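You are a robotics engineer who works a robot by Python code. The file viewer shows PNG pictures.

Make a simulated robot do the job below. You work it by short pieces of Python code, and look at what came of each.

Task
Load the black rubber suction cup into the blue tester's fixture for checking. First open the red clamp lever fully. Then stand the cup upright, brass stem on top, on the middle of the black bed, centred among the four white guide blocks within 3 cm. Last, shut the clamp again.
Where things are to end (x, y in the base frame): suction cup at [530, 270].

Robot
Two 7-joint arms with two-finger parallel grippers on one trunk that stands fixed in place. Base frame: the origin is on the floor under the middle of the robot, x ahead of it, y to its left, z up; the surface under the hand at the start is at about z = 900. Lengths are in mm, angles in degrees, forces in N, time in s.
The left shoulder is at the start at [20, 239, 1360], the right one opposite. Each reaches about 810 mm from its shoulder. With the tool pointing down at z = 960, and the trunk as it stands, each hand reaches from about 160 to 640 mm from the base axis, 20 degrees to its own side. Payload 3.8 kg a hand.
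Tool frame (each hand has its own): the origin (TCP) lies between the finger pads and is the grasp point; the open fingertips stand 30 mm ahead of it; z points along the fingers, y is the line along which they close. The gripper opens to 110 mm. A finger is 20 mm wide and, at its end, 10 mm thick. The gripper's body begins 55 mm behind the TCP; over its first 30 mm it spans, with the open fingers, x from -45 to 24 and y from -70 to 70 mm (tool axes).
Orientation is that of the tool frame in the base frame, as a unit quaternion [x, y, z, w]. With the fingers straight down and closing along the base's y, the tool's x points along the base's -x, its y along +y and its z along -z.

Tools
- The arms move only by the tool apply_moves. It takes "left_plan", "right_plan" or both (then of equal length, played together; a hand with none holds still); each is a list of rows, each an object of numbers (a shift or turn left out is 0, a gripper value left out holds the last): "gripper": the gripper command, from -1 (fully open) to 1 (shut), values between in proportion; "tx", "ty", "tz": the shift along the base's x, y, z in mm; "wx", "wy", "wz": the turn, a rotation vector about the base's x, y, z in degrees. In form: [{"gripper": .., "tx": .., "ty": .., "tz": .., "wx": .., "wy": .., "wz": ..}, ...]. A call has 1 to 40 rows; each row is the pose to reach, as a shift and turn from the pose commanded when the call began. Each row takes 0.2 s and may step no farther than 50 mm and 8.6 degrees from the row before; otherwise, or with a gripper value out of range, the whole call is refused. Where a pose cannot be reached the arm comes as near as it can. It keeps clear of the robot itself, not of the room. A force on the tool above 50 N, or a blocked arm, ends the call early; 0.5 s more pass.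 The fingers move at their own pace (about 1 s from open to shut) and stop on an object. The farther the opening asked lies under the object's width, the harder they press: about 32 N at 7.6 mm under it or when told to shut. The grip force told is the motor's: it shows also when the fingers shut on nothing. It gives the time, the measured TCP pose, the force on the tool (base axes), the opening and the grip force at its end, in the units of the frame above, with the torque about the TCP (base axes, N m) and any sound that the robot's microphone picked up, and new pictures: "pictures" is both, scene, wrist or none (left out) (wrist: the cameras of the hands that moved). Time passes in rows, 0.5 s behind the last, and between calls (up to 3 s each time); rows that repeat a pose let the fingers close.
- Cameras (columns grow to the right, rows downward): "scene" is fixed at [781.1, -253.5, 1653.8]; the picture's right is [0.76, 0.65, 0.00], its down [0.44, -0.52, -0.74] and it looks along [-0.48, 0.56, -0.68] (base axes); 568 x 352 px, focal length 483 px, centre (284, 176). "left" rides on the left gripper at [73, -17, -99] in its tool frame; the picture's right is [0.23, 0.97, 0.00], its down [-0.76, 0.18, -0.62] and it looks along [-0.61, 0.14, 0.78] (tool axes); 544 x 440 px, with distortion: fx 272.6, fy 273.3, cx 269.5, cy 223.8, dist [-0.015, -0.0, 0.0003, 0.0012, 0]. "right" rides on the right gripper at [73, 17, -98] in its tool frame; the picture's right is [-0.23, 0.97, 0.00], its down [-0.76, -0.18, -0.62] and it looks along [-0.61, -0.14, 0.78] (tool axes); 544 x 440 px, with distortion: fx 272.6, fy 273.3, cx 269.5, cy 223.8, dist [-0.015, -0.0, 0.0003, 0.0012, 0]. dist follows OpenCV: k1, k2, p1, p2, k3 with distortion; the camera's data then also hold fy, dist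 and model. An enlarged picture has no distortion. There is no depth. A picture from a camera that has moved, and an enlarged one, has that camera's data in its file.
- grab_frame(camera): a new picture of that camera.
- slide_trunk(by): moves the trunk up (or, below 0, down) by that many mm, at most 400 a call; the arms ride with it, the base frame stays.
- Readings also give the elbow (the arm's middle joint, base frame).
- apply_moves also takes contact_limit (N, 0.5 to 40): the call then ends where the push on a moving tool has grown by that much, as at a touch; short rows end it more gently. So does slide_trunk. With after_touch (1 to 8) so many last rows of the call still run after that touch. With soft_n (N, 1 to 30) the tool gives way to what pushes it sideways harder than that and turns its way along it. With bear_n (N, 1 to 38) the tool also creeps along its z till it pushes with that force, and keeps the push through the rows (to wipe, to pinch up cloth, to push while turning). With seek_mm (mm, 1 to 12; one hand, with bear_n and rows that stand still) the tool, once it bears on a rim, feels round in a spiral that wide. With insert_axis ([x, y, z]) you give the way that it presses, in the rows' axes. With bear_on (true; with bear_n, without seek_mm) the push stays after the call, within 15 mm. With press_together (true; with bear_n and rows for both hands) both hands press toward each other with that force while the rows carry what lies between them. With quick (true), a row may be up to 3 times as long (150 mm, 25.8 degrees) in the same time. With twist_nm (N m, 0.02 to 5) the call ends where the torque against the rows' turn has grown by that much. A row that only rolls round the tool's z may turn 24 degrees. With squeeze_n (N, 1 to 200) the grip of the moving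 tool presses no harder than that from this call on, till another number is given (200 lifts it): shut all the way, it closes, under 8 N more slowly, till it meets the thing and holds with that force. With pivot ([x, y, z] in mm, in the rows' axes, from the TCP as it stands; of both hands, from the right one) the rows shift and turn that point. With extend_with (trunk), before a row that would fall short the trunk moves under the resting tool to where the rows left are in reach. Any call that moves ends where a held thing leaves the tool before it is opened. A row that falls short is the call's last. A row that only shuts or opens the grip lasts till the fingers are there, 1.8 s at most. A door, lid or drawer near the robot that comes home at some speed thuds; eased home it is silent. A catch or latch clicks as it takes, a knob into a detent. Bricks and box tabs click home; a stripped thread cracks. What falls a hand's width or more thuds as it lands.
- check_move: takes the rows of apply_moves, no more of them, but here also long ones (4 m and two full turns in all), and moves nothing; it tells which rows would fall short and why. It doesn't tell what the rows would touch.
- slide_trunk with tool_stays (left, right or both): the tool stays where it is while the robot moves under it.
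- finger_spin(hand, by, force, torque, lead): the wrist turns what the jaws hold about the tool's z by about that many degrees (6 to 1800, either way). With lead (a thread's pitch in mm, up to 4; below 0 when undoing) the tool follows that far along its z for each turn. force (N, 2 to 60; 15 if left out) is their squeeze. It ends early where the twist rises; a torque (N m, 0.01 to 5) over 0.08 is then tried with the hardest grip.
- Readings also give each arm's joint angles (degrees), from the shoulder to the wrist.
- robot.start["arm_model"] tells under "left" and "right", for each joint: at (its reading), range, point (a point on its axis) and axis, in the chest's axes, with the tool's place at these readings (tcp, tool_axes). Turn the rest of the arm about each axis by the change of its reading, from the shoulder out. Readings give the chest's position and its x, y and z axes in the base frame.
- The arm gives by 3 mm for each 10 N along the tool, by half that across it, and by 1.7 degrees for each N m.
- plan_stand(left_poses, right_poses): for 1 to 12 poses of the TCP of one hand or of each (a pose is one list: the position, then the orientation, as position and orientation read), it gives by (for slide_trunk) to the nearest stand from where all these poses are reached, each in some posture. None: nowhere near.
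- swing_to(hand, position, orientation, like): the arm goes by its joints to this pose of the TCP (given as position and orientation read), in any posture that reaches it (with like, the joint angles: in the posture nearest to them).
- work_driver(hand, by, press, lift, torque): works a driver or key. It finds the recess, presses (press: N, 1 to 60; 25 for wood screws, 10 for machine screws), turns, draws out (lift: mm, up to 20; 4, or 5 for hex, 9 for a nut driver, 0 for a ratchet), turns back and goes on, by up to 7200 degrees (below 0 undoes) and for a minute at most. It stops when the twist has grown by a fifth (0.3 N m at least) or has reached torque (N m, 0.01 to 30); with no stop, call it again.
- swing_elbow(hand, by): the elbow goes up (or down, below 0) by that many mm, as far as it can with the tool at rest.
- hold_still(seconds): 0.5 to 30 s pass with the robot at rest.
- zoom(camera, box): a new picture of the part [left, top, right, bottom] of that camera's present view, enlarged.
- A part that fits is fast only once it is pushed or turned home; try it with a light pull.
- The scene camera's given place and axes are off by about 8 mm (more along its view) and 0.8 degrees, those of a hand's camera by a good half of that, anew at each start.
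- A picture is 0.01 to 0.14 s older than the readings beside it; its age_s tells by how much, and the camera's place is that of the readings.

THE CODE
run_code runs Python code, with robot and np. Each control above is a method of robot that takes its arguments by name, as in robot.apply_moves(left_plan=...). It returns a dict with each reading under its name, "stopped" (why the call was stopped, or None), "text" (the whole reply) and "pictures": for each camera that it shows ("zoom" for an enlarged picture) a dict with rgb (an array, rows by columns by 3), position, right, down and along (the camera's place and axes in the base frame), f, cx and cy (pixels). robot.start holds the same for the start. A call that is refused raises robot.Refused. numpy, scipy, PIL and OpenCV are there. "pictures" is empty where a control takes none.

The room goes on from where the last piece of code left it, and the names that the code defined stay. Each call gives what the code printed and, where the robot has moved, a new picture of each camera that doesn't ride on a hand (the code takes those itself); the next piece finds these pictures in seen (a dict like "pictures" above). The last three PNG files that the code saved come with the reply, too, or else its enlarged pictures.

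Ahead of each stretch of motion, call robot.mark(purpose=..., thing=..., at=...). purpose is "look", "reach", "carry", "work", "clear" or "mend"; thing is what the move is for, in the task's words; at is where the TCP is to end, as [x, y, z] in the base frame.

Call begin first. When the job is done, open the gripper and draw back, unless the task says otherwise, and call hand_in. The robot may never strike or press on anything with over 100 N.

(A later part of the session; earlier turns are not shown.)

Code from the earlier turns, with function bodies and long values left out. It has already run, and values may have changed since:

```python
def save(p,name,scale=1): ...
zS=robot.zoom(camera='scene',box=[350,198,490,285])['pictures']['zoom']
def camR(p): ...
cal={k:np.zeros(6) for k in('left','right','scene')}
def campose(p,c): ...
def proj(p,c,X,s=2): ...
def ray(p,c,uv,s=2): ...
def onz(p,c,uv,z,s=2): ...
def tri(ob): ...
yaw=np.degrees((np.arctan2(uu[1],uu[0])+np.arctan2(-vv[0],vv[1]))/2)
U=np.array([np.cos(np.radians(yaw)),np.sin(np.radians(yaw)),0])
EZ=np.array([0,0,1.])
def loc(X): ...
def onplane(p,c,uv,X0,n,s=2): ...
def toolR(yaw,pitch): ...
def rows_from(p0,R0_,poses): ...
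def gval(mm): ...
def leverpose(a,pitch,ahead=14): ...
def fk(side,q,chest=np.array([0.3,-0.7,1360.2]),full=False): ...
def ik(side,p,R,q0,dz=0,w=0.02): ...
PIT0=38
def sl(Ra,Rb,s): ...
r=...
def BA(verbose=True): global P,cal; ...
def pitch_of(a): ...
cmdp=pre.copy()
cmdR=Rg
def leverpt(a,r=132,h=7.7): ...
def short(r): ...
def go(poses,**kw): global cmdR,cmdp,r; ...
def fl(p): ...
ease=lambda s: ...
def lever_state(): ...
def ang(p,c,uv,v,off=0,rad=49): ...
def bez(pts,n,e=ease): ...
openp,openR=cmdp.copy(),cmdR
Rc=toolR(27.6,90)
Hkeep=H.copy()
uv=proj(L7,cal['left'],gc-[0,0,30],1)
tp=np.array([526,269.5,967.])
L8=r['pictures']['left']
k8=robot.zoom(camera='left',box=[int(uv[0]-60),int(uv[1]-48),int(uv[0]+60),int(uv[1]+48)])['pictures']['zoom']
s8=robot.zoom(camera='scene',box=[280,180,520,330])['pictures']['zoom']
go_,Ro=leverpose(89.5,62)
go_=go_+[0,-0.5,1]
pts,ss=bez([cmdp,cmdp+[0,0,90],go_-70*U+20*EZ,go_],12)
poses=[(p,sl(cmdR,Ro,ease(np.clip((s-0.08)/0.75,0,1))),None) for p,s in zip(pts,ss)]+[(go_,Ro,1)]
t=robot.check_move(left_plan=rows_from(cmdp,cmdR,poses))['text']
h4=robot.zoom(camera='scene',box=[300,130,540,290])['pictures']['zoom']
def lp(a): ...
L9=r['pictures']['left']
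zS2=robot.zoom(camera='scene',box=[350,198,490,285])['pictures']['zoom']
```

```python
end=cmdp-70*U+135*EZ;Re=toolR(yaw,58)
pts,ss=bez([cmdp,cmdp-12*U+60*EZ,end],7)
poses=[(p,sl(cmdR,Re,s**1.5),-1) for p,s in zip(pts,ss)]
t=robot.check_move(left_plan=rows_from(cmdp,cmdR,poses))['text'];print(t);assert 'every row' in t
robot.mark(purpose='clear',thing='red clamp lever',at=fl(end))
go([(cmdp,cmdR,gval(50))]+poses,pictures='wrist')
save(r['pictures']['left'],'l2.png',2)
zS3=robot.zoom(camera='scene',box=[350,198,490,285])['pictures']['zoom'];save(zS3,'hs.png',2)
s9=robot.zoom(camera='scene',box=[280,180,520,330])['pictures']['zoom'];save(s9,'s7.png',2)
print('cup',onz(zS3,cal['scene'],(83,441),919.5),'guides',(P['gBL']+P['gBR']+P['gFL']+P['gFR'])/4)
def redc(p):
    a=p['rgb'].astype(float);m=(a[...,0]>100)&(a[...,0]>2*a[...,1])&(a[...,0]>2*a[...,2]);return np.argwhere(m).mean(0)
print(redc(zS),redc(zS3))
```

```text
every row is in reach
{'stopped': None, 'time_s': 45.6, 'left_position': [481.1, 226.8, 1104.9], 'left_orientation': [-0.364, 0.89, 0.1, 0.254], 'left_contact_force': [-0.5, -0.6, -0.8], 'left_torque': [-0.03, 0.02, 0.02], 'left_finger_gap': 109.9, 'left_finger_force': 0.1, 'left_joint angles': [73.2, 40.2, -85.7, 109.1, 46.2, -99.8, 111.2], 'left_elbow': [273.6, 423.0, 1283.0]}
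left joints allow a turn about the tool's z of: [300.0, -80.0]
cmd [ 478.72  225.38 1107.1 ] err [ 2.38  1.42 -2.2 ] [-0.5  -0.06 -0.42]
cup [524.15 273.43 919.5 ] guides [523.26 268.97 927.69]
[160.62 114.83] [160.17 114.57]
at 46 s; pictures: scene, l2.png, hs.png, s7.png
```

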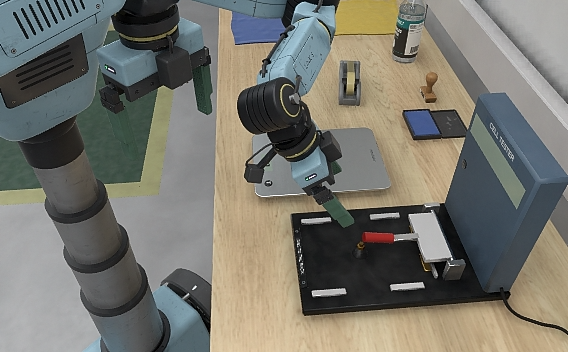

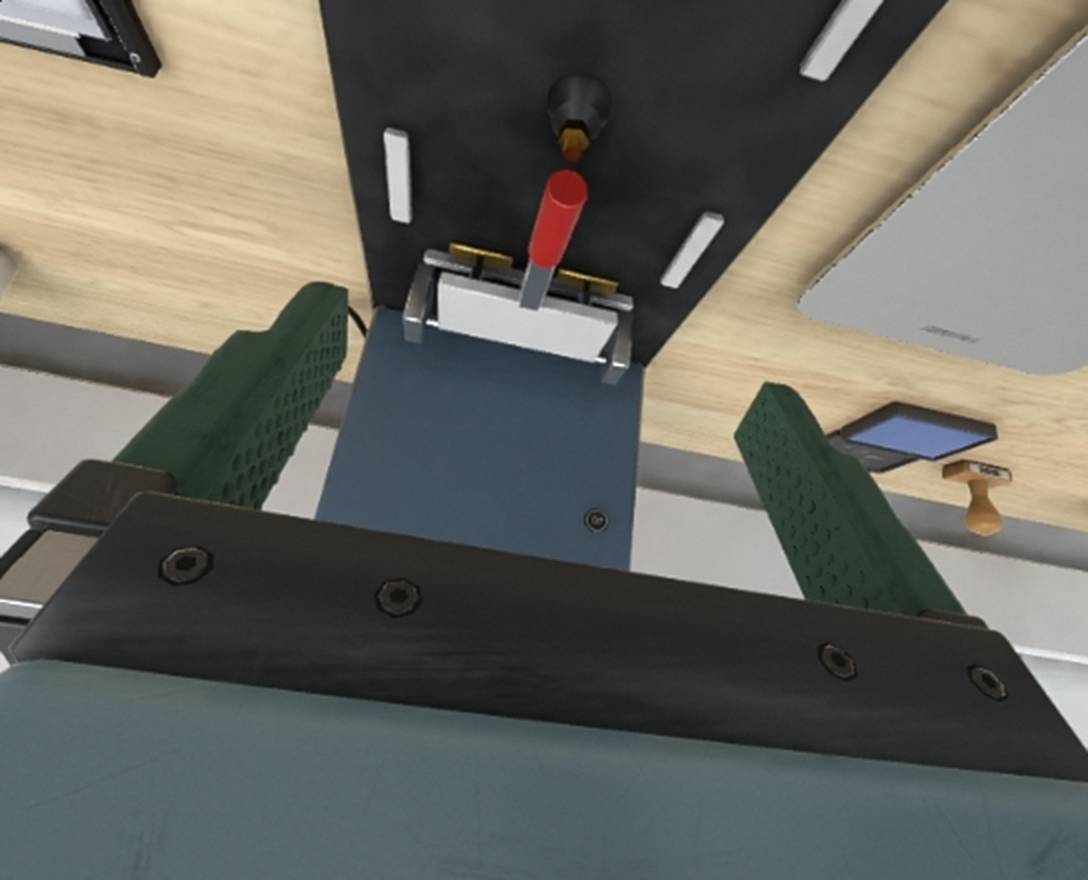

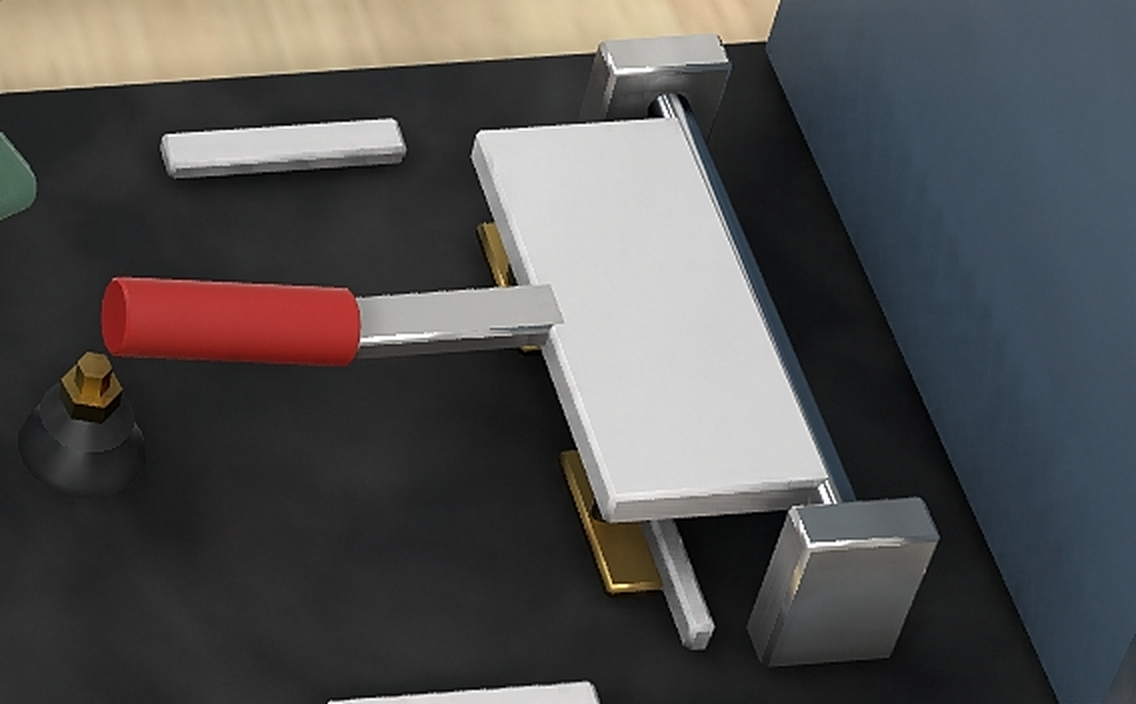

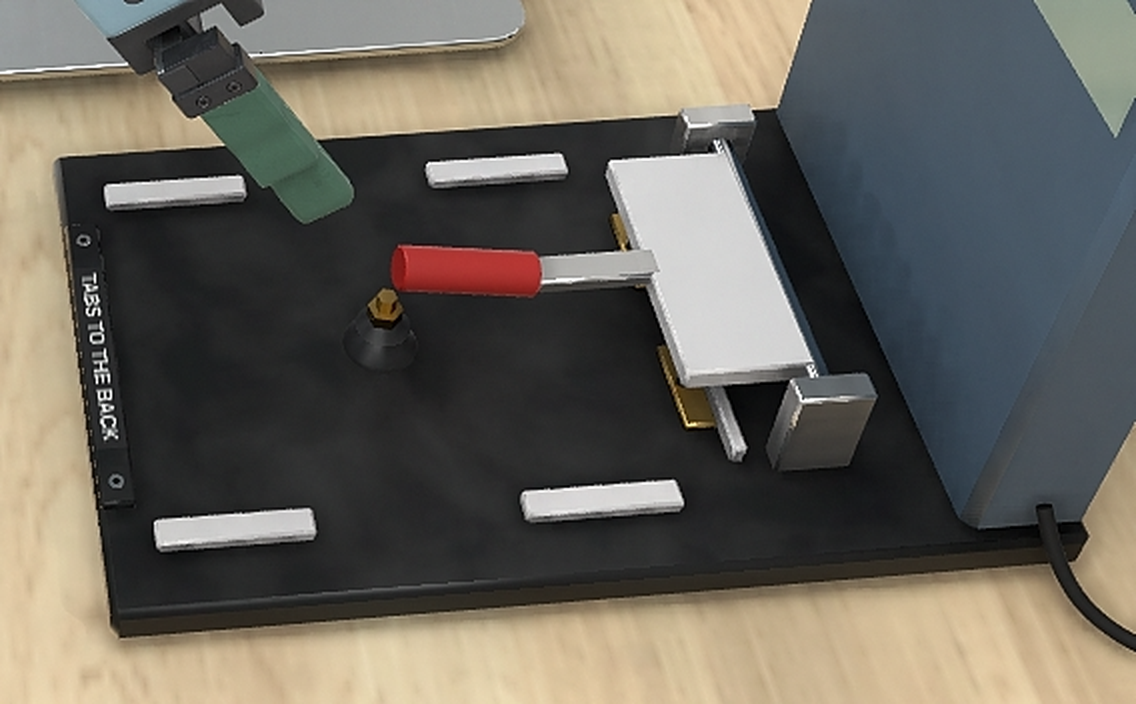

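Request:
hand_in()

```text
Handed in.
```

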